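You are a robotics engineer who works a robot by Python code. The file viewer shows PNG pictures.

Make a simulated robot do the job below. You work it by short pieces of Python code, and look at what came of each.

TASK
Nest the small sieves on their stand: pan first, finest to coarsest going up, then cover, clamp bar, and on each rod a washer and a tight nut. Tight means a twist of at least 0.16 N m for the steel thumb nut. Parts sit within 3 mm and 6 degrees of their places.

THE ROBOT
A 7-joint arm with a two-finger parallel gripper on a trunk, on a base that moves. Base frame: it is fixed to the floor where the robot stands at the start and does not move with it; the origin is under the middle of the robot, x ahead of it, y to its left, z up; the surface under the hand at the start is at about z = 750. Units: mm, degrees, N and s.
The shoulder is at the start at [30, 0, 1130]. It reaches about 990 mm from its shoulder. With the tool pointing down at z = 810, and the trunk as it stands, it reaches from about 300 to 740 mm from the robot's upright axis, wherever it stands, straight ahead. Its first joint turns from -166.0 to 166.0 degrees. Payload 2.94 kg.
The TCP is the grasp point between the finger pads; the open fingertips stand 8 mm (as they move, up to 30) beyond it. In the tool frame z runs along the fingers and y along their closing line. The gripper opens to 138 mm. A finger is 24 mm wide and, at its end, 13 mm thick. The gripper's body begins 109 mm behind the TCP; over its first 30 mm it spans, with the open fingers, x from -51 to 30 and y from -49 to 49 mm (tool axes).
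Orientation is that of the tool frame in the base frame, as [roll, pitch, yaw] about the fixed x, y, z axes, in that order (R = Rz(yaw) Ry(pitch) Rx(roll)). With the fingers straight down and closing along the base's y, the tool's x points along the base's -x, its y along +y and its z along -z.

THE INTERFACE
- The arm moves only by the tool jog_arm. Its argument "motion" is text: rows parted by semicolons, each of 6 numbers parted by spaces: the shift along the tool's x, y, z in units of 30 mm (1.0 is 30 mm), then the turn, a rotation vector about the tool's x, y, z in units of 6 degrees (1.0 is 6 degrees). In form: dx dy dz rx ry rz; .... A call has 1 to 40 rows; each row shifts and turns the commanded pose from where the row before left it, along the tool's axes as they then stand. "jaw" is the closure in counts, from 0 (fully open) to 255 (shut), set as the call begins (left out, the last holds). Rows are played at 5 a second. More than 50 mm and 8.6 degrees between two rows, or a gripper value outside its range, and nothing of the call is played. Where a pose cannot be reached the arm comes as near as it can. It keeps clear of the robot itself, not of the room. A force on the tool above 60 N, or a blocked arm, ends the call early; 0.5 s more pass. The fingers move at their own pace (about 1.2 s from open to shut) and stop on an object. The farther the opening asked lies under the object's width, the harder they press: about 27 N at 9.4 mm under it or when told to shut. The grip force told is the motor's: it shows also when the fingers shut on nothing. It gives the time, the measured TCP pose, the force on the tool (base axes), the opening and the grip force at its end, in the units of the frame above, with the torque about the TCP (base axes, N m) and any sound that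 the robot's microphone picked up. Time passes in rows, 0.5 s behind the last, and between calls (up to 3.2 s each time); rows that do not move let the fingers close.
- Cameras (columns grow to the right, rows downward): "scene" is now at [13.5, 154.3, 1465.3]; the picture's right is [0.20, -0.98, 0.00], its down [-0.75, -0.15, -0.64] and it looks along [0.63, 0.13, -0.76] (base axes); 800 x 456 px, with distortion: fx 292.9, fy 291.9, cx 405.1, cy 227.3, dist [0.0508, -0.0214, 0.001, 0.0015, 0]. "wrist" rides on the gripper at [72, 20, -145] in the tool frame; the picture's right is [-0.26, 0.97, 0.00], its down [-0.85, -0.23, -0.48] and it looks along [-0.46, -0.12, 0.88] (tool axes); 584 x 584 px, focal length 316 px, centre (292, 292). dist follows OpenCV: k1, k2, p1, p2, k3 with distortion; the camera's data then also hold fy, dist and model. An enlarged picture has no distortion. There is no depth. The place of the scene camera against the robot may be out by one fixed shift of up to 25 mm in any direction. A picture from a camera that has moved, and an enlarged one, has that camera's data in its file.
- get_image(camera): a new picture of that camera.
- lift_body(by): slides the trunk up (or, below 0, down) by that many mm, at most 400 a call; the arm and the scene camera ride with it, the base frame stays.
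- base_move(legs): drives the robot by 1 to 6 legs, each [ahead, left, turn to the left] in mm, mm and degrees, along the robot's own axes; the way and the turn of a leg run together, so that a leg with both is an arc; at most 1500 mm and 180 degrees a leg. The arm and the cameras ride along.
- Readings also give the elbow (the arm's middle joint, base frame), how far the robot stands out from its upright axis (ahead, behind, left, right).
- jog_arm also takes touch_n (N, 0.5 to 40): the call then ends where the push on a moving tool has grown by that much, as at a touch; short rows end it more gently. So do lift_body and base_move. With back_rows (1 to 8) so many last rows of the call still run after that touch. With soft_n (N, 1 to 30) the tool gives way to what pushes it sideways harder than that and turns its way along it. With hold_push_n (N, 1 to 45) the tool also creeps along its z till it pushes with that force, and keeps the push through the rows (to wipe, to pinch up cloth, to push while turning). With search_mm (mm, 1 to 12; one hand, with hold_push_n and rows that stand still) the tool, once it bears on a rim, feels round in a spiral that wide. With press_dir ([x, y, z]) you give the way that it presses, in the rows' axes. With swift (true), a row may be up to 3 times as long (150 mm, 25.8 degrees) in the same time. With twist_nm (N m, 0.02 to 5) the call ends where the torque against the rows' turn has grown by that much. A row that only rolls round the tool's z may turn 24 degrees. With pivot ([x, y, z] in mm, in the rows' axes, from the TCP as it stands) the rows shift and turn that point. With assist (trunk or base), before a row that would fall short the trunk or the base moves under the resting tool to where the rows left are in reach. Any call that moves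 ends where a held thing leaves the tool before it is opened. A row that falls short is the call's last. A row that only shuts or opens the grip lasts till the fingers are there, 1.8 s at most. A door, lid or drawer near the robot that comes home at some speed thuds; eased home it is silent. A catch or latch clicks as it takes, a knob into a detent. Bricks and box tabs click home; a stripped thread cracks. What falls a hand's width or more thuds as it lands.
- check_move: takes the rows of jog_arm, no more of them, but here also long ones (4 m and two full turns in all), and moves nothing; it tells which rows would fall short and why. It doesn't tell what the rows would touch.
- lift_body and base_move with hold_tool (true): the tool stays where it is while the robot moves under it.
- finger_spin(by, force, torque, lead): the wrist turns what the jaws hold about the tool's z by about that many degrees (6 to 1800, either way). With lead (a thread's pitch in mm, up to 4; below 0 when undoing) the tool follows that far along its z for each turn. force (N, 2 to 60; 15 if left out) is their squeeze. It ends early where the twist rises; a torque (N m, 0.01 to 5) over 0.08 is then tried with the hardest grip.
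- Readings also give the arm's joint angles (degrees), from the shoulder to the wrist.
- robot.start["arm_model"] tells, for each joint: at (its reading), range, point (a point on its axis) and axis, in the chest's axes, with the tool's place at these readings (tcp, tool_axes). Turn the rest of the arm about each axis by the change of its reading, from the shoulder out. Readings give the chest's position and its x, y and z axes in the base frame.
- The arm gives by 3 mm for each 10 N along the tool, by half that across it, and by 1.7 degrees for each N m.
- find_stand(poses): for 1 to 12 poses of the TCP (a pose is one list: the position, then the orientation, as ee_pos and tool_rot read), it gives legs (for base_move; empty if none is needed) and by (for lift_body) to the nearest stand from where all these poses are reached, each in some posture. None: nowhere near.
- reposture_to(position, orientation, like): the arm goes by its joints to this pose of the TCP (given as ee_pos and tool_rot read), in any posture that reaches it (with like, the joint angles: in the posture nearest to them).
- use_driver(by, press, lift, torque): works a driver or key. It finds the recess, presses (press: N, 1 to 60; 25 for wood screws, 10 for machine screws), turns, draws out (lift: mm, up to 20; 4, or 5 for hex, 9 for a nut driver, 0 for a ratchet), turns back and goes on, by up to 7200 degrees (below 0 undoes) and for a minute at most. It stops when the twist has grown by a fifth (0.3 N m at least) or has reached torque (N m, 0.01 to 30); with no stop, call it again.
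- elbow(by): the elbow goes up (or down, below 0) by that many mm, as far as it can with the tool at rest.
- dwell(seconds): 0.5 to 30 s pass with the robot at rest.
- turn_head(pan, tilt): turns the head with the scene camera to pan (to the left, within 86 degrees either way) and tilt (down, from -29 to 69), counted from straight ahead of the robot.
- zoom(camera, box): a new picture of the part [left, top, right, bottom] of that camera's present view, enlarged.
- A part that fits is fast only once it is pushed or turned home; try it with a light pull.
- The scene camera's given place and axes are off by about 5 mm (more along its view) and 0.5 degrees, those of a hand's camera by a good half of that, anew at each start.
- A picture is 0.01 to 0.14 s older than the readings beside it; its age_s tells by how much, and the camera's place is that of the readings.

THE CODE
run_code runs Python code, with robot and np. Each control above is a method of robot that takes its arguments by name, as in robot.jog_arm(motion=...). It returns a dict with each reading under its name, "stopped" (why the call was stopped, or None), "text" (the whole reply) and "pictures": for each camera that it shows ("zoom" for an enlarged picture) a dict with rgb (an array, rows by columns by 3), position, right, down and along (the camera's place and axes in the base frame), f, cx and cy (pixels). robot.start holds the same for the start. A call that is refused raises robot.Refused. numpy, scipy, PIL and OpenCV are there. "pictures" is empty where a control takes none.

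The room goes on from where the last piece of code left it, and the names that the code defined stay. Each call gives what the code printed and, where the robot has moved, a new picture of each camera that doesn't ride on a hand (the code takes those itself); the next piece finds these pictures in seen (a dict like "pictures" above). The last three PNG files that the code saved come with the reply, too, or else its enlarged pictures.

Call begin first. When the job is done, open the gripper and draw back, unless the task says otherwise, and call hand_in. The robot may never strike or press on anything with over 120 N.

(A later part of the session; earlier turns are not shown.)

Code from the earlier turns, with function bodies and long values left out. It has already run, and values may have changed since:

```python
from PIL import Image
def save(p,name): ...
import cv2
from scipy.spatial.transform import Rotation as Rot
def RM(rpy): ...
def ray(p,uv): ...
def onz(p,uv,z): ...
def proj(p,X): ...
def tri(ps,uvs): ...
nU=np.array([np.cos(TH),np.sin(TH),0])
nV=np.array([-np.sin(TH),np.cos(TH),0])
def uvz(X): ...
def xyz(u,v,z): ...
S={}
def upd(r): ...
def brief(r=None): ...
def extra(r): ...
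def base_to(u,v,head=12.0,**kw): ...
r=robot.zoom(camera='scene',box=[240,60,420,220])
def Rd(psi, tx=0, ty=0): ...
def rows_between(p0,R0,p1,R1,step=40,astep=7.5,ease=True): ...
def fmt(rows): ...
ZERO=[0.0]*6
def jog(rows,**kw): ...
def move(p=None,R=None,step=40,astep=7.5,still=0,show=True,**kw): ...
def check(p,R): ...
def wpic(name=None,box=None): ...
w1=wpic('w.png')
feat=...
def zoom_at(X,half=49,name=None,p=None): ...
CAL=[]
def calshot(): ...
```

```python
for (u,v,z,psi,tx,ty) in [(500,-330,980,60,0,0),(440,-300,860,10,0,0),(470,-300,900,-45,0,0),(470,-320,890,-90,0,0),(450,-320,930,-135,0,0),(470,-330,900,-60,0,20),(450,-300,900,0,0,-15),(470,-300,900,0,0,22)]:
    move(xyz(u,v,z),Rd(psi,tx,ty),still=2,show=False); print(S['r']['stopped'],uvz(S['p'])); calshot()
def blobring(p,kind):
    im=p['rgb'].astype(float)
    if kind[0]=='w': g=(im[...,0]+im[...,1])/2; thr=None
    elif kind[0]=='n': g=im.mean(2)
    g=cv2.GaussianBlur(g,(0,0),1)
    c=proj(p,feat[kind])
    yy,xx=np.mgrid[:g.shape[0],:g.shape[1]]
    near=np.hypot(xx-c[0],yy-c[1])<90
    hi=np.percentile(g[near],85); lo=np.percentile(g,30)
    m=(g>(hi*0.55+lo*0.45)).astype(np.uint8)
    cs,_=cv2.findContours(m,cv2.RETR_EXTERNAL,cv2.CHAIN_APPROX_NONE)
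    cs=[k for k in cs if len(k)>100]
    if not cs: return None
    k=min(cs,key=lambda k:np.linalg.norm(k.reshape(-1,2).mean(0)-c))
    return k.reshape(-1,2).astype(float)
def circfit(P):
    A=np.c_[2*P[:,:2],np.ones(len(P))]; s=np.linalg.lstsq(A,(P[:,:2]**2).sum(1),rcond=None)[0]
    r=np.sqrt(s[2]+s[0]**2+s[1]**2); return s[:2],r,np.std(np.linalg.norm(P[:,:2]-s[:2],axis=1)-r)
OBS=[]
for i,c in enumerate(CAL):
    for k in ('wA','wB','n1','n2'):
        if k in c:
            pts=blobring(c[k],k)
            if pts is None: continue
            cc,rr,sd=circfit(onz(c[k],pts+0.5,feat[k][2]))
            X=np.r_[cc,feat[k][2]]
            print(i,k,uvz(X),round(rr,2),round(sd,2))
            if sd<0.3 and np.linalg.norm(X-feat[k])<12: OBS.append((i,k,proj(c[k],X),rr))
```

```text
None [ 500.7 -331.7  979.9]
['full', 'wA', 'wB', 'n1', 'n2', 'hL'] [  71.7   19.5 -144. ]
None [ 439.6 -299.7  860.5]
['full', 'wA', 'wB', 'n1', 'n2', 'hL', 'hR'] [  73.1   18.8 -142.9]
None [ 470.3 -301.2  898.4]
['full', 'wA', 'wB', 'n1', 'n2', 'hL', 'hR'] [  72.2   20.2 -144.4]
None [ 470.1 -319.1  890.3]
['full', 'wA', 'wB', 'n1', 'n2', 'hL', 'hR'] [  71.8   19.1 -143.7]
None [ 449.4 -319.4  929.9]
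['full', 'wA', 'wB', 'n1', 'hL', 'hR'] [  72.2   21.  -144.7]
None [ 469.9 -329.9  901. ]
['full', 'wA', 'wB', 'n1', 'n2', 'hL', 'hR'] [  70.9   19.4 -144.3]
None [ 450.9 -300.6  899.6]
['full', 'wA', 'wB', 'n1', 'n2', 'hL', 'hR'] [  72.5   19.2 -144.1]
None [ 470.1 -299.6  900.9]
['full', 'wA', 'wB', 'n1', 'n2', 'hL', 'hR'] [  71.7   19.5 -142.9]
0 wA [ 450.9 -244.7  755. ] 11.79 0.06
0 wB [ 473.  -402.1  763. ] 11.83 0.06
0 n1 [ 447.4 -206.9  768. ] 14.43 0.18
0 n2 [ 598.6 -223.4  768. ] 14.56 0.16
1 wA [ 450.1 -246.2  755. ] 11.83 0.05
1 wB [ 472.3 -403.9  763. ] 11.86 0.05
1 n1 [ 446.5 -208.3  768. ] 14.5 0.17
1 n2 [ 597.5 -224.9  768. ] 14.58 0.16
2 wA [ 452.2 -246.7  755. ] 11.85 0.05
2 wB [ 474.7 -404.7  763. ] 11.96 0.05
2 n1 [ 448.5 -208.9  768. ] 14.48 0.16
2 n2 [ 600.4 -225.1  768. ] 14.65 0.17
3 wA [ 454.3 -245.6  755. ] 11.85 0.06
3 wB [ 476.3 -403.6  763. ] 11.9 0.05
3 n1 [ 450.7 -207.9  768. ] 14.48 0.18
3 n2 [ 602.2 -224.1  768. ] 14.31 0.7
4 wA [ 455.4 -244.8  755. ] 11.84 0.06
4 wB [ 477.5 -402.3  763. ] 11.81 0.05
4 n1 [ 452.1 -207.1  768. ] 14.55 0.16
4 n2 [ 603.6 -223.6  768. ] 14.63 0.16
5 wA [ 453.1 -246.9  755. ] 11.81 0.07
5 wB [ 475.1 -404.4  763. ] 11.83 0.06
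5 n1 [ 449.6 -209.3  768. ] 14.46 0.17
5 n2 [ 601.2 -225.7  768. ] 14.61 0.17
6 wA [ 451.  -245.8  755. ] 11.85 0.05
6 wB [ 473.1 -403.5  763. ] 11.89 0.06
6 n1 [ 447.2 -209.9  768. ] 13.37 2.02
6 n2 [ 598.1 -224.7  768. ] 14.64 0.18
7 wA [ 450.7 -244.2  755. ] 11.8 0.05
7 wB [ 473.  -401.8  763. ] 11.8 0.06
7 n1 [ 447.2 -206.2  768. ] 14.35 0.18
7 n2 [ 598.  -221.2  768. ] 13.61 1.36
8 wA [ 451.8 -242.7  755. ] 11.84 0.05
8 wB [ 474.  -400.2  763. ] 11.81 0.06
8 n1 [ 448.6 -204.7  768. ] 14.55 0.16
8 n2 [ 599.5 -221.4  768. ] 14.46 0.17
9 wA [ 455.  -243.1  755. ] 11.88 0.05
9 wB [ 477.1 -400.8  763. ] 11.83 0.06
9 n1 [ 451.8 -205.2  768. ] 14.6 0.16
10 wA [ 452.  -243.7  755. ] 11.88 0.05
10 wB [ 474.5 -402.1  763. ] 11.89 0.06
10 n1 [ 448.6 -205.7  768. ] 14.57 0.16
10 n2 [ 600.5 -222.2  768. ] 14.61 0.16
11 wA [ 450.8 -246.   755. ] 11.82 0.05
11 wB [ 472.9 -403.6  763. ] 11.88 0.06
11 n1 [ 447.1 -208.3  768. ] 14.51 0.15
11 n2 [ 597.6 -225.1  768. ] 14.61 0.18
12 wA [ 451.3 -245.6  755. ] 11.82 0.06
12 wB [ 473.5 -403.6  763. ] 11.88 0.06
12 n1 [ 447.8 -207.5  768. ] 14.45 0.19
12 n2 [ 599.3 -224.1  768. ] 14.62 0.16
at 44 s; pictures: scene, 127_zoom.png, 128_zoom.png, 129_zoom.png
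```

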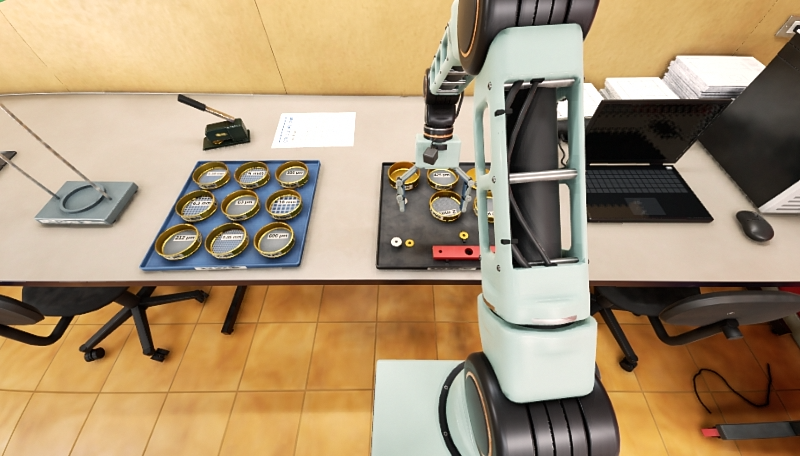

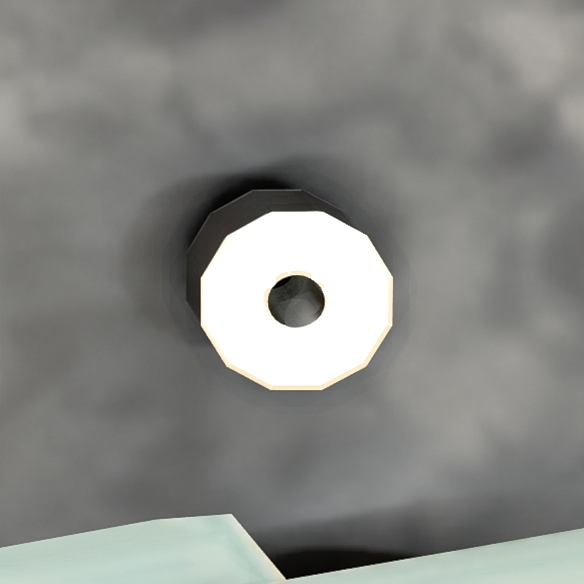

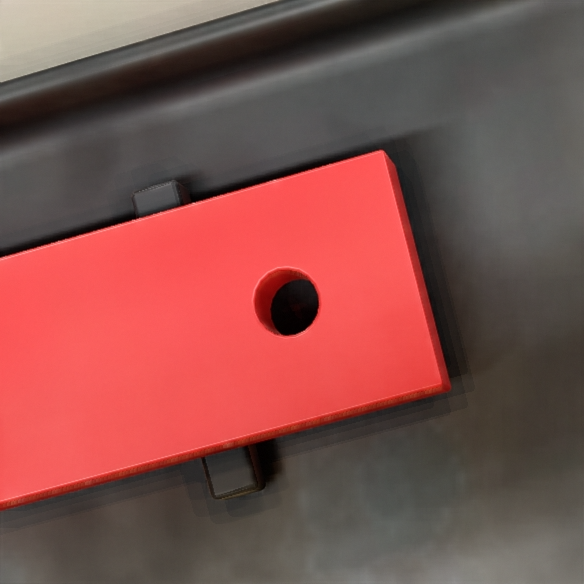

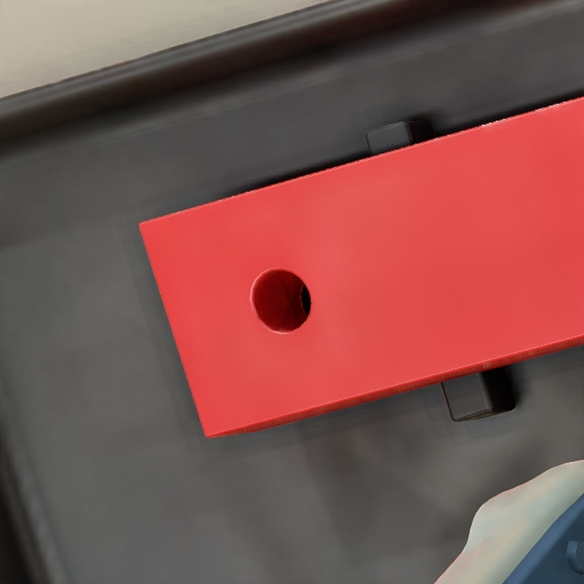

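```python
from scipy.optimize import least_squares
def camR(p): 
    M=np.stack([p['right'],p['down'],p['along']],1); U,_,Vt=np.linalg.svd(M); return U@Vt
def corr(p,x):
    R=camR(p); q=dict(p); q['position']=p['position']+R@x[:3]; R2=R@Rot.from_rotvec(x[3:6],degrees=True).as_matrix()
    q['right'],q['down'],q['along']=R2.T; return q
ks=['wA','wB','n1','n2']
def res(x):
    o=[]
    for i,k,uv,rr in OBS:
        q=corr(CAL[i][k],x); X=x[6+3*ks.index(k):9+3*ks.index(k)]
        dist=(X-q['position'])@q['along']
        o+=list((proj(q,X)-uv)*dist/q['f'])
    return np.array(o)
x0=np.r_[np.zeros(6),np.concatenate([feat[k] for k in ks])]
sol=least_squares(res,x0); HE=sol.x[:6].copy()
print(HE.round(3).tolist(),'rms',np.sqrt(np.mean(sol.fun**2)))
cov=np.linalg.inv(sol.jac.T@sol.jac)*np.mean(sol.fun**2); print(np.sqrt(np.diag(cov)).round(3).tolist())
for j,k in enumerate(ks): print(k,uvz(sol.x[6+3*j:9+3*j]).round(2).tolist())
print(sol.fun.round(2).tolist())
# given camera vs tool reading
Ts=np.array([c['full']['tR'].T@(c['full']['position']-c['full']['tp']) for c in CAL]); print(Ts.mean(0),Ts.std(0))
Rs=Rot.from_matrix([c['full']['tR'].T@camR(c['full']) for c in CAL]); Rm=Rs.mean(); print(Rm.as_matrix().round(4).tolist()); print((Rs*Rm.inv()).as_rotvec(degrees=True).round(2).tolist())
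print(CAL[0]['full']['position'].tolist(),CAL[0]['full']['right'].tolist(),CAL[0]['wA']['f'],CAL[0]['wA']['cx'])
```

```text
[1.625, 2.02, 2.897, 0.203, 0.012, -0.146] rms 0.5043339382041323
[0.713, 0.755, 0.795, 0.138, 0.141, 0.12, 0.212, 0.282, 0.85, 0.28, 0.35, 0.759, 0.297, 0.432, 0.887, 0.532, 0.49, 0.823]
wA [453.05, -245.0, 754.88]
wB [475.52, -401.7, 762.64]
n1 [449.55, -207.17, 767.1]
n2 [600.68, -223.11, 766.02]
[-0.77, 0.33, -0.66, 0.34, -0.79, 0.37, -0.76, 0.28, 0.7, 0.68, 0.88, 0.55, 0.65, 0.73, 0.75, 0.71, -0.18, 0.14, 0.36, -0.01, -0.25, 0.28, -0.27, -0.49, -0.04, -1.05, -0.18, -0.95, -0.1, -0.91, 0.43, -0.34, 0.37, -0.73, 0.34, -0.27, 0.76, -0.73, 0.4, 0.15, 0.29, 0.28, 0.42, 0.24, 0.44, -0.23, -0.17, 0.43, -0.25, 0.36, 0.01, 0.56, 0.33, -0.23, 0.23, -0.09, 0.32, -0.15, 0.18, -0.38, 0.27, -0.07, 0.13, -0.33, 0.27, -0.63, -0.96, 0.59, -1.16, 0.48, -0.82, 0.72, -0.61, -0.3, -0.72, -0.64, -0.62, -0.17, -1.1, -0.22, 0.35, -0.22, 0.58, -0.25, 0.33, -0.2, 0.8, -0.19, -0.05, 0.31, -0.14, 0.37, -0.08, 0.34, 0.05, 0.55]
[  72.2   19.4 -144.1] [0.7 0.9 0.7]
[[-0.2626, -0.849, -0.4585], [0.9649, -0.2309, -0.1251], [0.0003, -0.4753, 0.8798]]
[[-0.05, -0.14, 0.01], [0.06, 0.03, 0.02], [0.02, -0.04, -0.17], [0.0, 0.03, 0.02], [0.02, 0.12, -0.04], [-0.08, -0.02, -0.02], [-0.1, -0.04, 0.03], [0.08, 0.1, 0.01], [-0.02, 0.01, -0.07], [0.0, 0.05, -0.0], [-0.03, -0.12, -0.03], [-0.02, 0.06, 0.18], [0.13, -0.04, 0.06]]
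[503.4, -209.4, 1092.6] [0.0598, 0.9982, 0.0023] 1883.5 -107.3
at 44 s; pictures: none, as the robot has not moved
```

```python
CT=Ts.mean(0); CR=Rm.as_matrix()
def blend(p,w=0.5,wr=0.5):
    q=dict(p); Rc=camR(p); Rt=p['tR']@CR
    R=Rc@Rot.from_rotvec(Rot.from_matrix(Rc.T@Rt).as_rotvec()*wr).as_matrix()
    q['position']=(1-w)*p['position']+w*(p['tp']+(R@CR.T)@CT)
    q['right'],q['down'],q['along']=R.T; return q
for w in (0,0.3,0.5,0.7,1):
  for wr in (0,0.5,1):
    def res(x):
        o=[]
        for i,k,uv,rr in OBS:
            q=corr(blend(CAL[i][k],w,wr),x); X=x[6+3*ks.index(k):9+3*ks.index(k)]
            dist=(X-q['position'])@q['along']
            o+=list((proj(q,X)-uv)*dist/q['f'])
        return np.array(o)
    sol=least_squares(res,x0); print(w,wr,sol.x[:6].round(2).tolist(),'rms',np.sqrt(np.mean(sol.fun**2)).round(3),sol.x[8::3].round(1))
```

```text
0 0 [1.62, 2.02, 2.9, 0.2, 0.01, -0.15] rms 0.504 [754.9 762.6 767.1 766. ]
0 0.5 [1.16, 2.29, 2.66, 0.22, 0.06, 0.01] rms 0.517 [755.6 763.3 767.8 766.5]
0 1 [0.69, 2.57, 2.44, 0.24, 0.1, 0.16] rms 0.579 [756.3 764.1 768.6 767.1]
0.3 0 [1.02, 2.02, 2.28, 0.16, 0.05, 0.11] rms 0.363 [755.5 763.2 767.6 766.9]
0.3 0.5 [0.62, 2.26, 2.1, 0.18, 0.09, 0.25] rms 0.379 [756.1 763.8 768.2 767.4]
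0.3 1 [0.22, 2.5, 1.92, 0.19, 0.13, 0.38] rms 0.443 [756.7 764.4 768.9 767.8]
0.5 0 [0.61, 2.02, 1.87, 0.13, 0.08, 0.28] rms 0.324 [756.  763.6 768.  767.6]
0.5 0.5 [0.25, 2.24, 1.72, 0.15, 0.11, 0.4] rms 0.34 [756.5 764.1 768.5 767.9]
0.5 1 [-0.11, 2.46, 1.58, 0.17, 0.15, 0.52] rms 0.399 [757.  764.7 769.  768.3]
0.7 0 [0.19, 2.03, 1.47, 0.1, 0.11, 0.45] rms 0.35 [756.4 764.  768.3 768.2]
0.7 0.5 [-0.12, 2.23, 1.35, 0.12, 0.14, 0.56] rms 0.363 [756.8 764.4 768.8 768.5]
0.7 1 [-0.44, 2.43, 1.24, 0.14, 0.17, 0.67] rms 0.409 [757.3 764.9 769.2 768.7]
1 0 [-0.45, 2.06, 0.88, 0.07, 0.16, 0.71] rms 0.481 [757.1 764.5 768.8 769.1]
1 0.5 [-0.69, 2.22, 0.81, 0.08, 0.18, 0.8] rms 0.488 [757.4 764.9 769.2 769.3]
1 1 [-0.94, 2.39, 0.75, 0.1, 0.2, 0.88] rms 0.513 [757.7 765.3 769.5 769.5]
at 44 s; pictures: none, as the robot has not moved
```

```python
def res(x):
    o=[]
    for i,k,uv,rr in OBS:
        q=corr(blend(CAL[i][k],0.5,0.25),x); X=x[6+3*ks.index(k):9+3*ks.index(k)]
        o+=list((proj(q,X)-uv)*((X-q['position'])@q['along'])/q['f'])
    return np.array(o)
sol=least_squares(res,x0); HE=sol.x[:6].copy()
for j,k in enumerate(ks): feat[k]=sol.x[6+3*j:9+3*j].copy(); print(k,uvz(feat[k]).round(2).tolist())
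def W(name=None,box=None):
    return corr(blend(wpic(name,box),0.5,0.25),HE)
def Wat(X,half,name=None,p=None):
    p=p or W(); c=proj(p,X)
    l=int(np.clip(c[0]-half,0,584-2*half)); t=int(np.clip(c[1]-half,0,584-2*half))
    return W(name,[l,t,l+2*half,t+2*half])
move(xyz(600,-250,850),Rd(0,0,-25),still=2)
wa=W('w.png')
za=Wat(xyz(700,-208,775),75,'z1.png'); zb=Wat(xyz(705,-335,775),75,'z2.png')
```

```text
wA [453.36, -244.91, 756.22]
wB [474.63, -401.69, 763.86]
n1 [450.11, -206.99, 768.22]
n2 [601.1, -224.07, 767.74]
t 45.8 uvz [ 598.6 -251.1  849.5] rot [-180.0, 24.8, -168.1] F [-0.3  1.1 -0.2] T [0.02, -0.0, 0.0] w 138.0 g 0.0 J [-19.5, 40.8, -8.8, 109.2, 0.4, 6.1, 13.5]  mean force: [0.27, -0.36, -0.28] | joints allow a turn about the tool's z of: [220.0, -250.0]
   err [-1.4 -1.1 -0.5] [ 0.   0.2 -0.1]
at 46 s; pictures: scene, w.png, z1.png, z2.png
```

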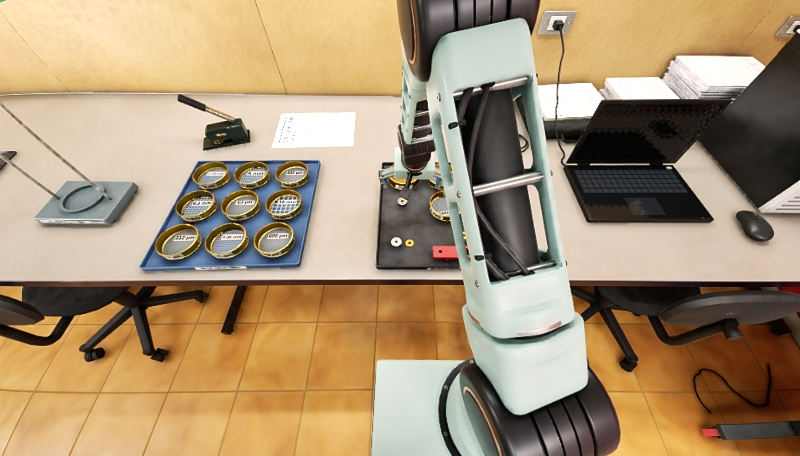

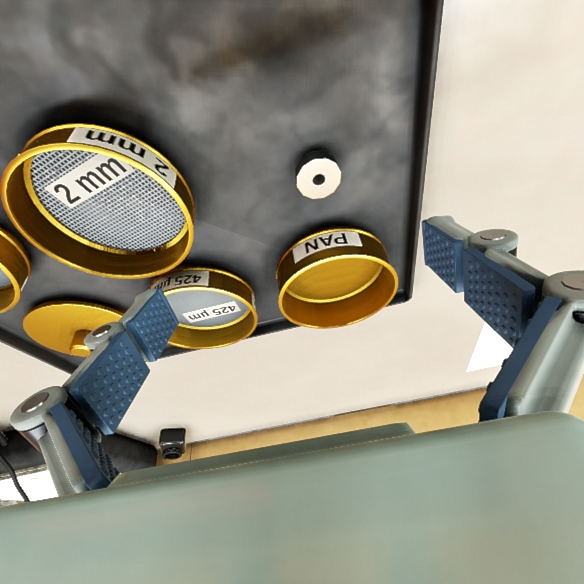

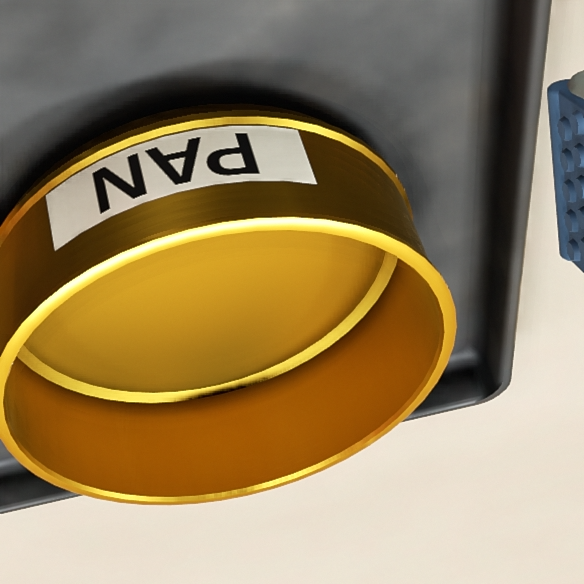

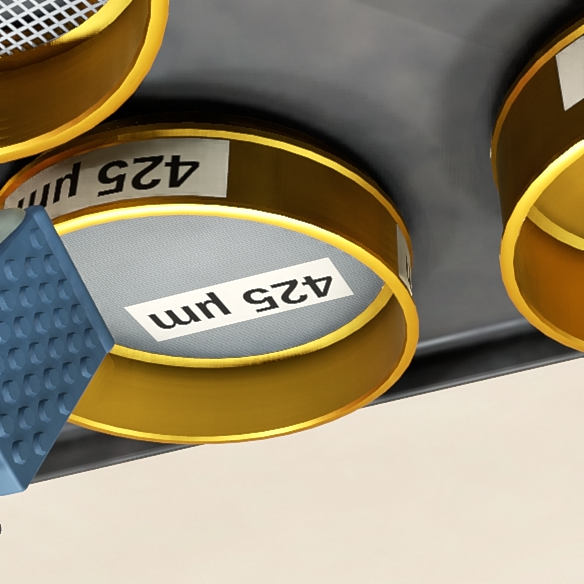

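```python
move(xyz(690,-260,860),Rd(0),still=2)
wb=W('w.png'); zc=Wat(xyz(700,-208,775),90,'z1.png'); zd=Wat(xyz(705,-335,775),90,'z2.png'); ze=Wat(xyz(565,-335,775),110); zf=Wat(xyz(700,-455,775),90)
```

```text
t 47.6 uvz [ 688.6 -259.1  862.3] rot [-179.9, 0.3, -168.1] F [-0.9 -0.8 -0.1] T [0.03, 0.03, 0.02] w 138.0 g 0.1 J [-9.1, 63.7, -2.1, 53.0, 2.0, 63.1, 6.9]  mean force: [0.19, 0.14, -0.05] | joints allow a turn about the tool's z of: [180.0, -200.0]
   err [-1.4  0.9  2.3] [-0.1 -0.3 -0.1]
at 48 s; pictures: scene, w.png, z1.png, z2.png
```

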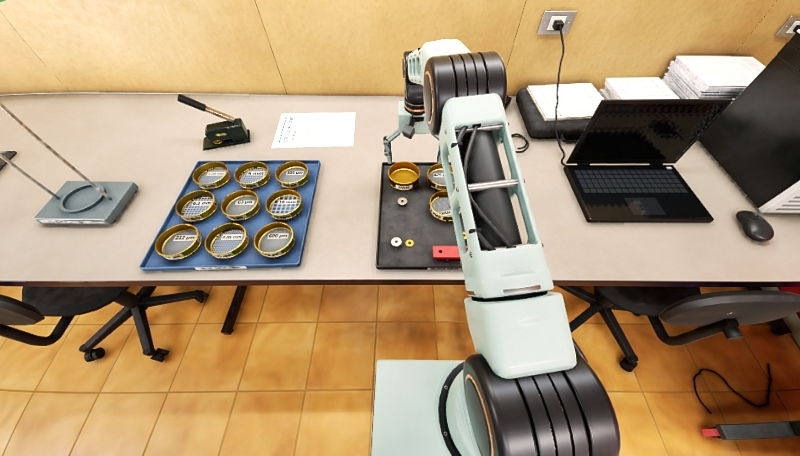

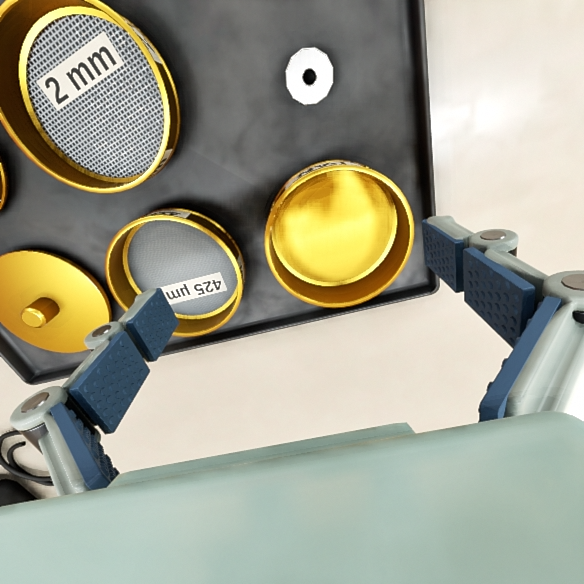

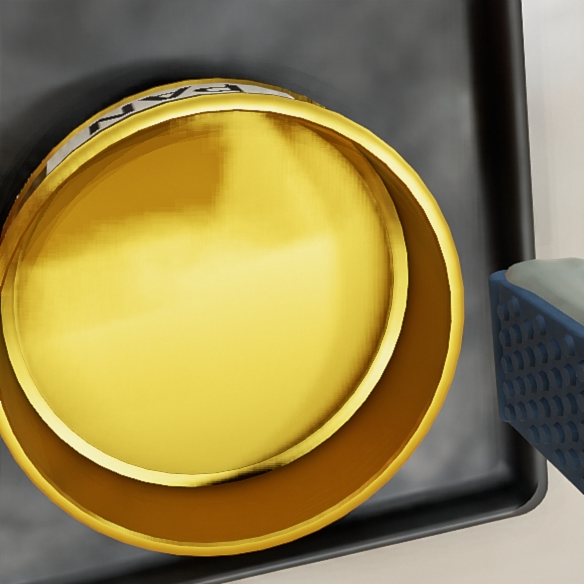

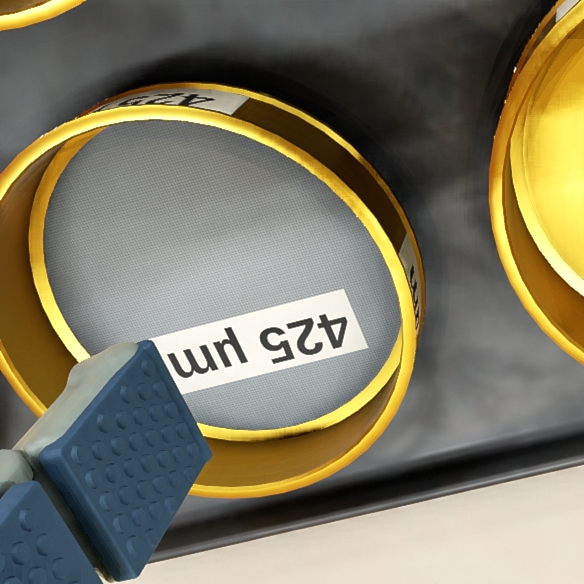

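```python
from scipy.ndimage import map_coordinates, gaussian_filter1d
from scipy.optimize import minimize
def ring_pts(p,C,Rr,s,th,ax=None):
    if ax is None: e1,e2=nU,nV
    else:
        ax=ax/np.linalg.norm(ax); e1=nU-ax*(ax@nU); e1/=np.linalg.norm(e1); e2=np.cross(ax,e1)
    rad=np.cos(th)[:,None]*e1+np.sin(th)[:,None]*e2; tan=-np.sin(th)[:,None]*e1+np.cos(th)[:,None]*e2
    X=C+Rr*rad; d=X-p['position']; n=np.cross(tan,d); n/=np.linalg.norm(n,axis=1)[:,None]; n*=np.sign((n*rad).sum(1))[:,None]
    s=np.atleast_1d(s); return X[:,None,:]+s[None,:,None]*n[:,None,:]
def samp(p,X,key='f32'):
    if key not in p: p[key]=cv2.GaussianBlur(p['rgb'].astype(np.float32),(0,0),0.7)
    uv=proj(p,X.reshape(-1,3))-0.5; h,w=p['rgb'].shape[:2]
    o=np.stack([map_coordinates(p[key][...,c],[uv[:,1],uv[:,0]],order=1,mode='nearest') for c in range(3)],-1)
    ok=(uv[:,0]>1)&(uv[:,0]<w-2)&(uv[:,1]>1)&(uv[:,1]<h-2)
    return o.reshape(X.shape[:-1]+(3,)),ok.reshape(X.shape[:-1])
THS=np.radians(np.arange(0,360,3.0))
def edge_score(p,C,Rr,rts,h=0.35,ax=None,th=THS):
    s=np.concatenate([[r-h,r+h] for r in rts]); o,ok=samp(p,ring_pts(p,C,Rr,s,th,ax))
    g=np.linalg.norm(o[:,0::2]-o[:,1::2],axis=2)*ok[:,0::2]*ok[:,1::2]
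    return np.sqrt(np.minimum(g,150)).mean()
def draw_ring(im,p,C,Rr,s=0,col=(255,0,255),ax=None,step=1):
    for uv in proj(p,ring_pts(p,C,Rr,s,THS[::step],ax).reshape(-1,3)):
        if abs(uv).max()<5000: cv2.circle(im,(int(uv[0]*16-8),int(uv[1]*16-8)),14,col,-1,cv2.LINE_AA,4)
def unwrap(p,C,Rr,half=8,ax=None):
    o,ok=samp(p,ring_pts(p,C,Rr,np.arange(-half,half,0.1),np.radians(np.arange(0,360,0.4)),ax)); return (o*ok[...,None]).astype(np.uint8).transpose(1,0,2)
def handfit(views,c0,R0):
    def rs(x):
        C=xyz(*x[:3]); o=[]
        for p,pts,sg in views:
            P=onz(p,pts,x[2]); 
            for q,uv in zip(P,pts):
                th=np.arctan2((q-C)@nV,(q-C)@nU); Y=ring_pts(p,C,x[3],[sg*x[4],sg*x[4]+1],np.array([th]))[0]; a,b=proj(p,Y); n=b-a
                o.append((np.array(uv)-a)@n/(n@n))
        return np.array(o)
    s=least_squares(rs,np.r_[c0,R0,1.3]); return s.x,np.std(s.fun)
xx,sd=handfit([(za,[(456,330),(440,375),(400,421),(330,468),(250,494),(160,505),(80,492),(300,217),(200,222),(400,245)],1),(za,[(443,330),(300,231),(200,238),(20,355)],-1),(zc,[(464,310),(300,535),(190,556),(80,525),(230,93),(330,107)],1),(zc,[(451,310),(230,110),(190,542)],-1)],[700,-208,785],51)
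print(xx.round(2).tolist(),sd)
def ringopt(ps,x,free=(0,1,2,3,4),hs=(0.8,0.4,0.25)):
    x=np.array(x,float); free=list(free)
    for h in hs:
        def f(y):
            z=x.copy(); z[free]=y; return -sum(edge_score(p,xyz(*z[:3]),z[3],[-z[4],z[4]],h) for p in ps)/len(ps)
        y0=x[free]; sim=np.vstack([y0]+[y0+np.eye(len(free))[i]*(h if free[i]<3 else 0.3*h) for i in range(len(free))])
        s=minimize(f,y0,method='Nelder-Mead',options=dict(initial_simplex=sim,xatol=0.01,fatol=0.001)); x[free]=s.x
    return x,-s.fun
xp,sc=ringopt([za,zc],xx,hs=(0.4,0.25)); print(xp.round(2).tolist(),sc)
Image.fromarray(np.vstack([unwrap(p,xyz(*xp[:3]),xp[3]) for p in (za,zc)])).save('a.png')
```

```text
[702.16, -228.45, 791.77, 50.36, 1.35] 0.5580437967753975
[702.49, -228.75, 791.78, 50.32, 1.31] 7.211580276489258
at 48 s; pictures: a.png
```

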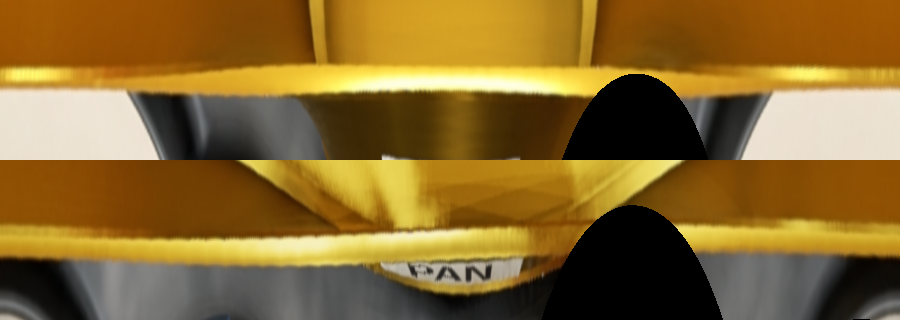

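```python
fulls=[corr(blend(c['full'],0.5,0.25),HE) for c in CAL]+[wa,wb]
def gridfit(ps,u,v,z,Rc=50.5,rt=1.3,span=24,zs=(0,)):
    best=[]
    for dz in zs:
      for du in np.arange(-span,span+.1,3):
        for dv in np.arange(-span,span+.1,3):
            best.append((sum(edge_score(p,xyz(u+du,v+dv,z+dz),Rc,[-rt-0.5,rt+0.5],1.5,th=THS[::3]) for p in ps),u+du,v+dv,z+dz))
    return max(best)[1:]
PARTS={}
for n,(u,v) in {'pan':(702,-228),'425':(705,-345),'2mm':(565,-340),'150':(565,-470)}.items():
    g=gridfit(fulls[:6],u,v,789,zs=(-4,0,4),span=18)
    x,sc=ringopt(fulls,[*g,50.5,1.3],hs=(1.5,0.9,0.6),free=(0,1,2,3)); print(n,g,x.round(2).tolist(),sc); PARTS[n]=x
ims=[]
for p in (fulls[0],fulls[3],fulls[-2],fulls[-1]):
    im=p['rgb'].copy()
    for n,x in PARTS.items(): draw_ring(im,p,xyz(*x[:3]),x[3],step=3)
    ims.append(im[:420])
Image.fromarray(np.vstack([np.hstack(ims[:2]),np.hstack(ims[2:])])).save('a.png')
```

```text
pan (np.float64(705.0), np.float64(-228.0), 789) [703.24, -228.92, 791.42, 50.48, 1.3] 5.15955114364624
425 (np.float64(702.0), np.float64(-357.0), 785) [702.65, -357.12, 783.72, 50.34, 1.3] 5.037739276885986
2mm (np.float64(577.0), np.float64(-358.0), 785) [578.58, -358.98, 784.08, 50.2, 1.3] 8.716086387634277
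150 (np.float64(568.0), np.float64(-488.0), 793) [574.97, -494.46, 783.66, 50.23, 1.3] 5.061492443084717
at 48 s; pictures: a.png
```

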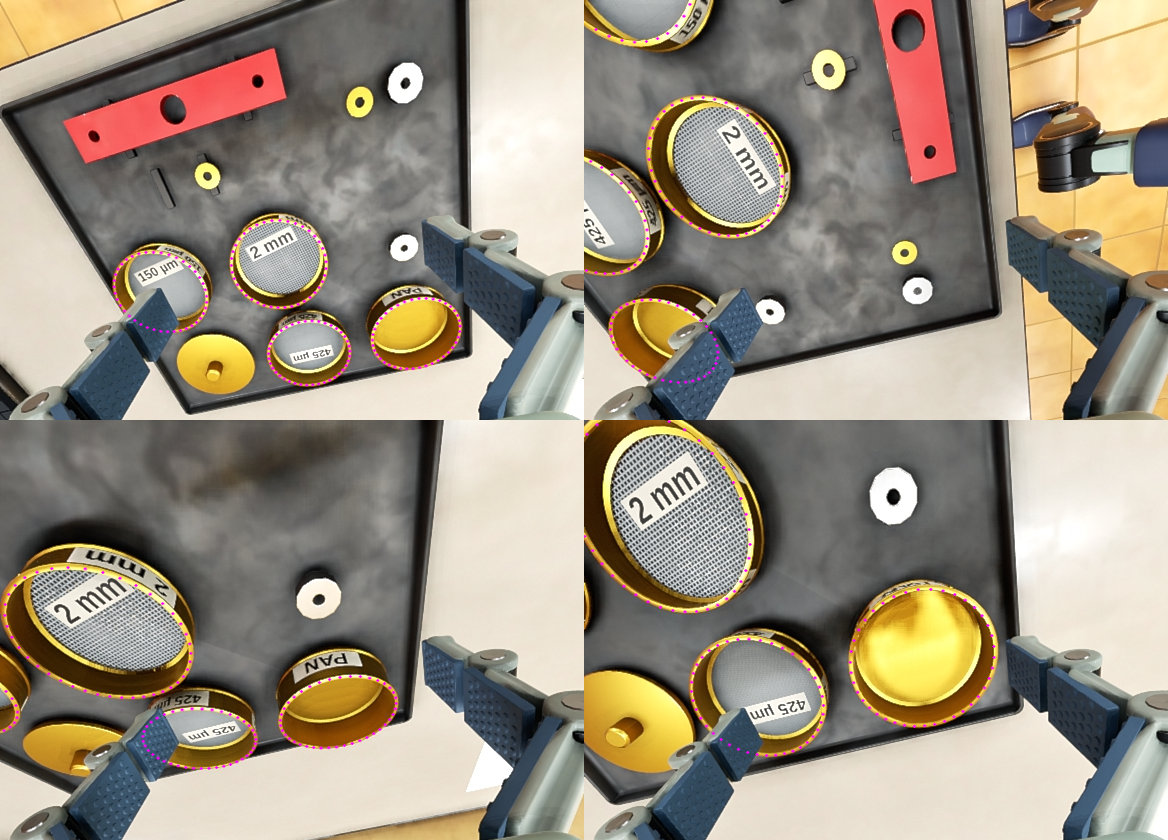

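```python
def prof(p,c,uv):
    # the (r,z) curve of a pixel's ray about axis c
    return [(round(float(np.linalg.norm((uvz(onz(p,uv,z))-c)[:2])),1),z) for z in range(754,772,2)]
for nm,p,key in [('za',za,'pan'),('zc',zc,'pan'),('zb',zb,'425'),('zd',zd,'425')]:
    x,sc=ringopt([p],PARTS[key],free=(0,1,2),hs=(0.8,0.4,0.25)); print(nm,x.round(2).tolist(),sc); p['c']=x[:3].copy()
print('zb flange',prof(zb,zb['c'],(200,132)))
print('zd flange',prof(zd,zd['c'],(330,133)))
print('zb mesh edge',prof(zb,zb['c'],(200,356)))
print('zd mesh edge',prof(zd,zd['c'],(260,429)))
print('zd mesh edge',prof(zd,zd['c'],(45,240)))
print('zb ledge out',prof(zb,zb['c'],(200,368)))
print('zd ledge out',prof(zd,zd['c'],(30,240)))
print('za flange',prof(za,za['c'],(230,120)))
print('za skirt',prof(za,za['c'],(230,103)))
print('za floor',prof(za,za['c'],(150,392)))
print('zc floor',prof(zc,zc['c'],(190,473)))
im=zb['rgb'][80:260,100:420].astype(float)/255; im2=za['rgb'][70:250,100:420].astype(float)/255
Image.fromarray((cv2.resize(np.vstack([im,im2]),None,fx=2.5,fy=2.5,interpolation=cv2.INTER_CUBIC).clip(0,1)**0.5*255).astype(np.uint8)).save('a.png')
save(zf,'b.png')
```

```text
za [703.47, -228.81, 791.06, 50.48, 1.3] 8.843169212341309
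zc [701.95, -228.1, 793.35, 50.48, 1.3] 8.304677963256836
zb [703.43, -357.32, 782.85, 50.34, 1.3] 7.039754390716553
zd [701.46, -355.9, 785.34, 50.34, 1.3] 7.07116174697876
zb flange [(42.6, 754), (44.8, 756), (47.0, 758), (49.2, 760), (51.4, 762), (53.6, 764), (55.8, 766), (58.0, 768), (60.2, 770)]
zd flange [(46.8, 754), (47.5, 756), (48.3, 758), (49.1, 760), (49.8, 762), (50.6, 764), (51.4, 766), (52.1, 768), (52.9, 770)]
zb mesh edge [(53.4, 754), (50.2, 756), (47.0, 758), (43.8, 760), (40.6, 762), (37.4, 764), (34.2, 766), (31.1, 768), (27.9, 770)]
zd mesh edge [(50.5, 754), (49.2, 756), (47.9, 758), (46.6, 760), (45.4, 762), (44.1, 764), (42.9, 766), (41.7, 768), (40.5, 770)]
zd mesh edge [(49.0, 754), (48.0, 756), (47.1, 758), (46.2, 760), (45.3, 762), (44.5, 764), (43.6, 766), (42.8, 768), (42.1, 770)]
zb ledge out [(59.9, 754), (56.7, 756), (53.4, 758), (50.2, 760), (46.9, 762), (43.6, 764), (40.4, 766), (37.1, 768), (33.9, 770)]
zd ledge out [(52.8, 754), (51.8, 756), (50.8, 758), (49.9, 760), (49.0, 762), (48.1, 764), (47.2, 766), (46.3, 768), (45.5, 770)]
za flange [(44.1, 754), (45.9, 756), (47.6, 758), (49.4, 760), (51.1, 762), (52.9, 764), (54.7, 766), (56.5, 768), (58.3, 770)]
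za skirt [(48.8, 754), (50.5, 756), (52.2, 758), (53.9, 760), (55.7, 762), (57.4, 764), (59.2, 766), (60.9, 768), (62.7, 770)]
za floor [(53.3, 754), (50.6, 756), (47.9, 758), (45.3, 760), (42.6, 762), (40.0, 764), (37.4, 766), (34.9, 768), (32.4, 770)]
zc floor [(49.3, 754), (48.3, 756), (47.3, 758), (46.3, 760), (45.3, 762), (44.3, 764), (43.3, 766), (42.3, 768), (41.3, 770)]
at 48 s; pictures: a.png, b.png
```

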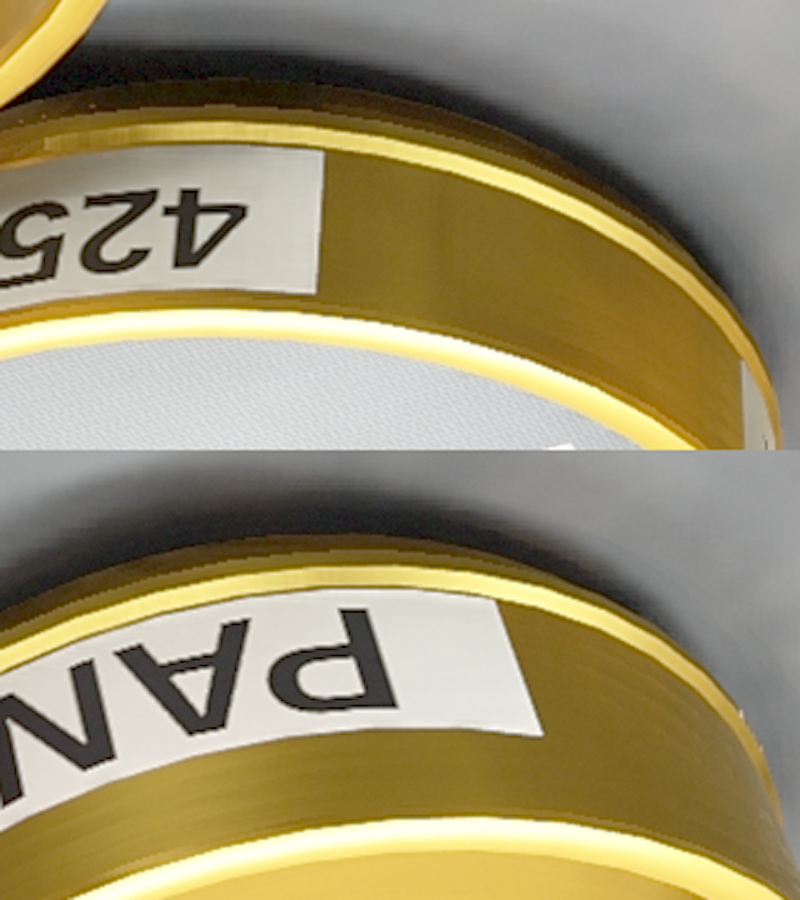

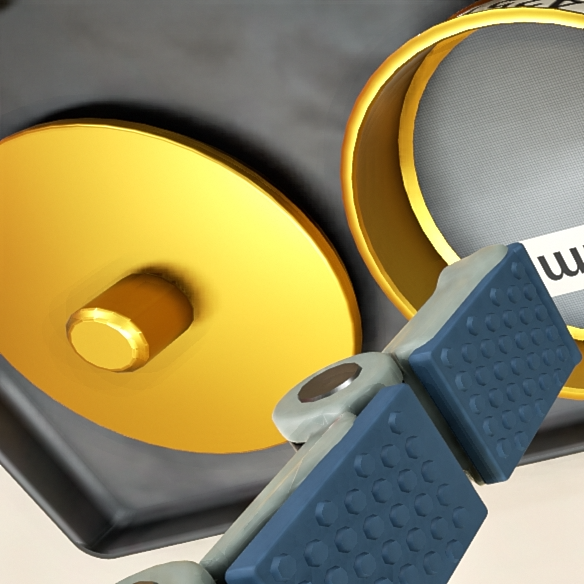

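```python
def Z(box,name=None):
    p=robot.zoom(camera='scene',box=[int(b) for b in box])['pictures']['zoom']
    if name: save(p,name)
    return p
def SP(name=None):
    p=robot.get_image(camera='scene')['pictures']['scene']
    if name: save(p,name)
    return p
def Zat(X,hw,name=None,asp=456/800):
    p=SP(); c=proj(p,X); hh=hw*asp
    l=np.clip(c[0]-hw,0,800-2*hw); t=np.clip(c[1]-hh,0,456-2*hh)
    return Z([l,t,l+2*hw,t+2*hh],name)
def gridov(p,plane,name,off=0):
    im=p['rgb'].copy(); P,R=S['p'],S['R']
    for a in range(-100,101,50):
        for z in range(-300,51,50):
            X=P+R@(np.array([a,off,z]) if plane=='xz' else np.array([off,a,z])); uv=proj(p,X)
            cv2.drawMarker(im,(int(uv[0]),int(uv[1])),(255,0,0) if a else (0,0,255),cv2.MARKER_CROSS,7,1)
    Image.fromarray(im).save(name)
move(xyz(560,-200,1000),Rd(0),show=False)
move(xyz(480,-170,1250),Rd(0),still=2,jaw=50)
upd(robot.turn_head(pan=0,tilt=15))
h1=Zat(S['p']+[0,0,140],250); gridov(h1,'yz','z1.png'); h1['tp'],h1['tR']=S['p'].copy(),S['R'].copy()
move(R=Rd(90),still=2)
h2=Zat(S['p']+[0,0,140],250); gridov(h2,'xz','z2.png'); h2['tp'],h2['tR']=S['p'].copy(),S['R'].copy()
```

```text
t 51.8 uvz [ 480.1 -169.1 1252.4] rot [-179.9, -0.3, -168.0] F [ 0.4  0.1 -0.4] T [-0.03, -0.01, -0.02] w 110.8 g 0.0 J [-22.5, 17.5, -0.4, 68.1, 0.1, 94.7, 21.8]  mean force: [0.18, -0.24, 0.38] | joints allow a turn about the tool's z of: [160.0, -200.0]
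   err [0.1 0.9 2.4] [-0.1  0.3  0. ]
t 56.7 uvz [ 479.2 -170.8 1250.6] rot [179.7, 0.2, -77.8] F [-0.5  0.3  0.3] T [-0.0, -0.02, -0.04] w 110.8 g 0.0 J [-13.2, 17.5, 12.1, 68.5, -3.4, 94.4, -65.9]  mean force: [0.0, -0.36, -0.29] | joints allow a turn about the tool's z of: [250.0, -110.0]
   err [-1.1 -1.4 -1.6] [0.2 0.3 0.2]
at 57 s; pictures: scene, z1.png, z2.png
```

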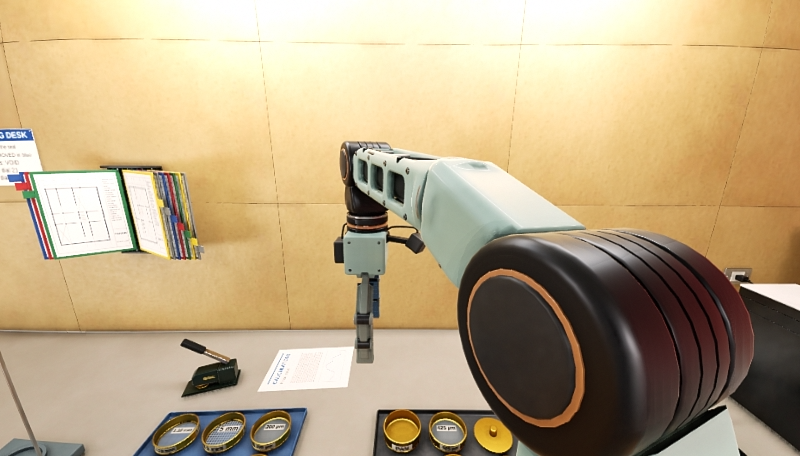

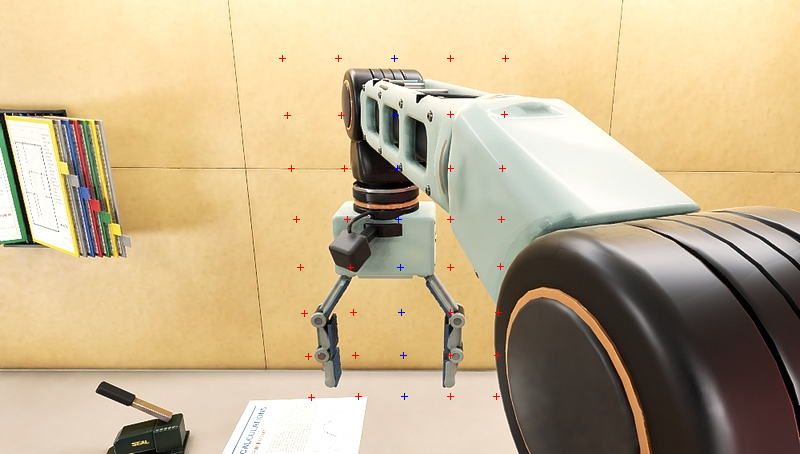

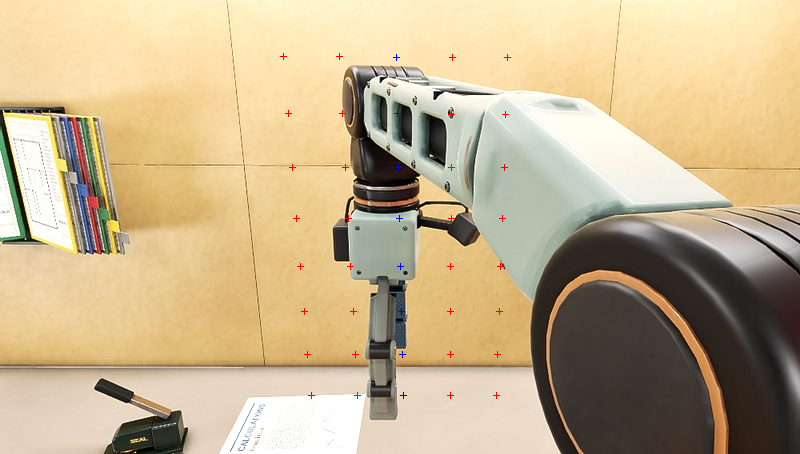

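```python
move(xyz(480,-100,1000),Rd(0),show=False)
upd(robot.turn_head(pan=10,tilt=50))
FP={}
for j in (0,65,130,195,235,255):
    jog([ZERO]*6,jaw=j); p=W(box=[130,130,470,470]) if j<100 else W(box=[200,170,400,370]); FP[j]=(p,S['r']['gripper_width']); print(j,S['r']['gripper_width'],S['r']['grip_force'])
Image.fromarray(np.hstack([FP[j][0]['rgb'] for j in (0,65)])).save('a.png')
Image.fromarray(np.hstack([FP[j][0]['rgb'] for j in (130,195)])).save('b.png')
Image.fromarray(np.hstack([FP[j][0]['rgb'] for j in (235,255)])).save('c.png')
```

```text
0 138.1 0.1
65 102.8 0.1
130 68.0 0.2
195 31.8 0.0
235 11.0 0.2
255 0.0 21.1
at 72 s; pictures: scene, a.png, b.png, c.png
```

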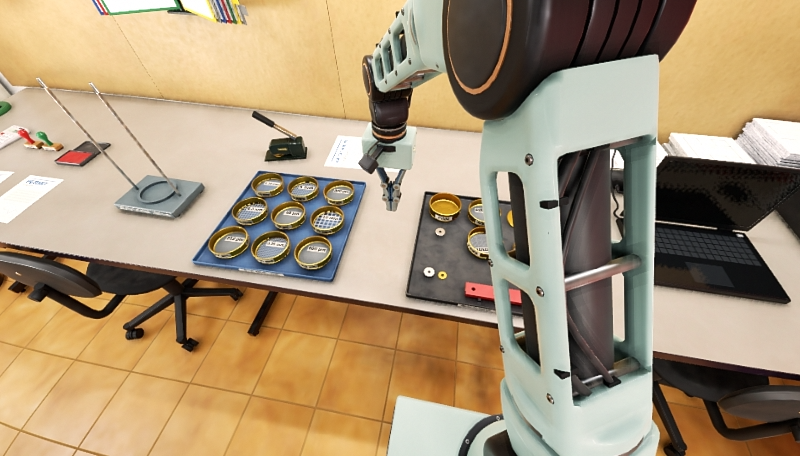

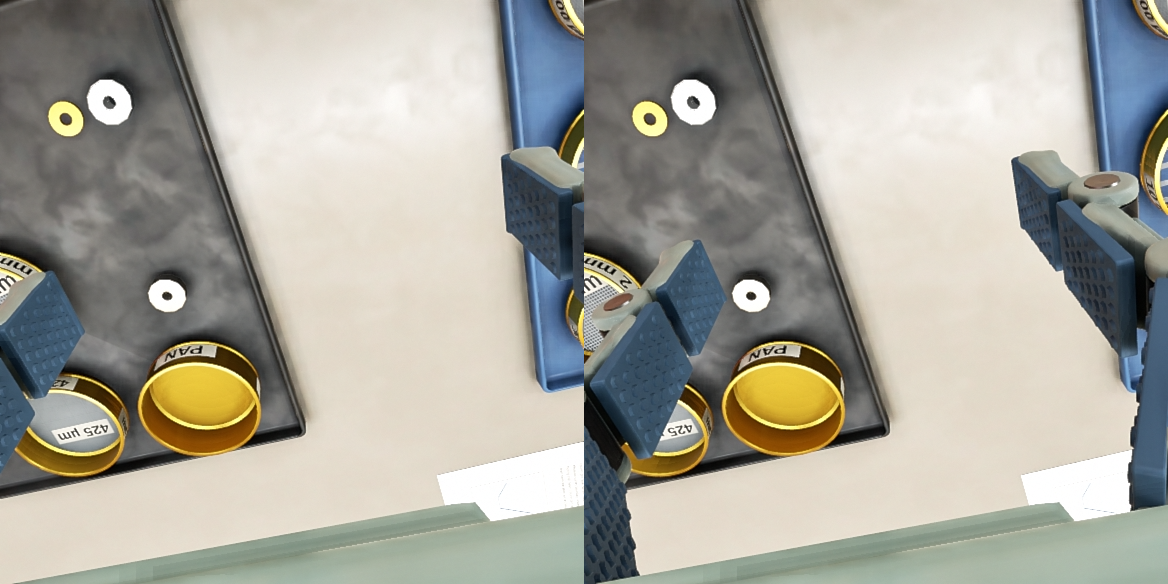

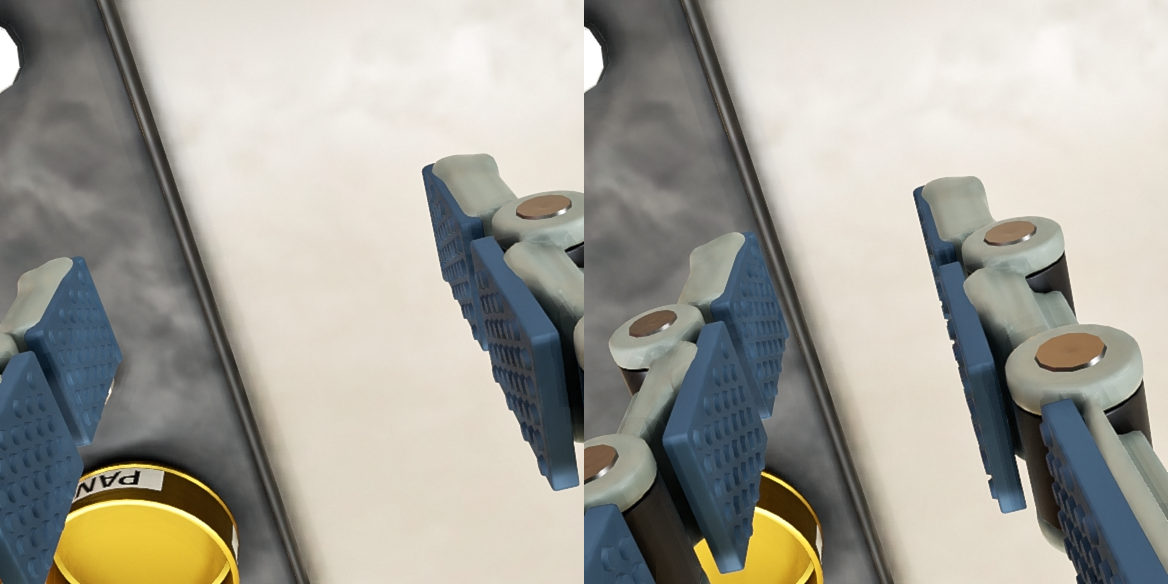

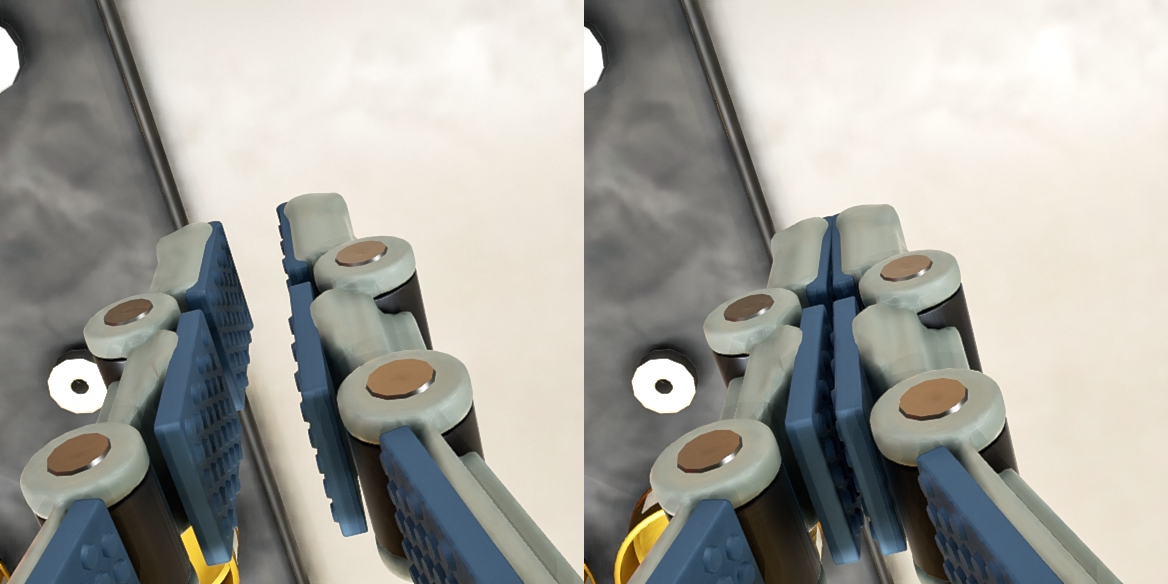

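```python
def intool(p):
    q=dict(p); q['position']=CT+CR@HE[:3]; R=CR@Rot.from_rotvec(HE[3:6],degrees=True).as_matrix(); q['right'],q['down'],q['along']=R.T; return q
def onplane(p,uv,n,d):
    n=np.array(n,float); r=ray(p,uv); t=(d-p['position']@n)/(r@n); o=p['position']+r*t[:,None]; return o[0] if np.ndim(uv)==1 else o
print(intool(FP[0][0])['position'])
for j,a,b,c in [(0,(53,271),(501,156),(84,334)),(65,(703-584,240),(1011-584,159),(727-584,300)),(130,(82,257),(422,167),(123,358)),(195,(751-584,232),(913-584,189),(789-584,333)),(235,(220,222),(277,205),(253,325)),(255,(832-584,215),(832-584,215),None)]:
    p,w=FP[j]; q=intool(p)
    A=onplane(q,a,[1,0,0],11.5);B=onplane(q,b,[1,0,0],11.5)
    print(j,w,A,B,'sep',round(B[1]-A[1],1), onplane(q,c,[1,0,0],-11.5) if c else '', onplane(q,a,[0,1,0],-w/2))
```

```text
[  69.4   19.1 -143.5]
0 138.1 [ 11.5 -70.8  10.3] [11.5 69.4  8.7] sep 140.2 [-11.5 -69.7   7. ] [ 12.6 -69.    7.4]
65 102.8 [ 11.5 -51.5  22.9] [11.5 51.7 22.4] sep 103.3 [-11.5 -51.9  21.1] [ 11.6 -51.4  22.5]
130 68.0 [ 11.5 -35.2  29.8] [11.5 34.3 29.5] sep 69.5 [-11.5 -34.4  27.6] [ 12.7 -34.   26.1]
195 31.8 [ 11.5 -17.3  31.2] [11.5 16.1 31.1] sep 33.4 [-11.5 -16.4  29.7] [ 13.7 -15.9  24.5]
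235 11.0 [11.5 -6.1 28.7] [11.5  5.5 29.8] sep 11.6 [-11.5  -5.9  27.8] [12.9 -5.5 24.7]
255 0.0 [11.5 -0.4 28.5] [11.5 -0.4 28.5] sep 0.0  [12.6  0.  25.3]
at 72 s; pictures: none, as the robot has not moved
```

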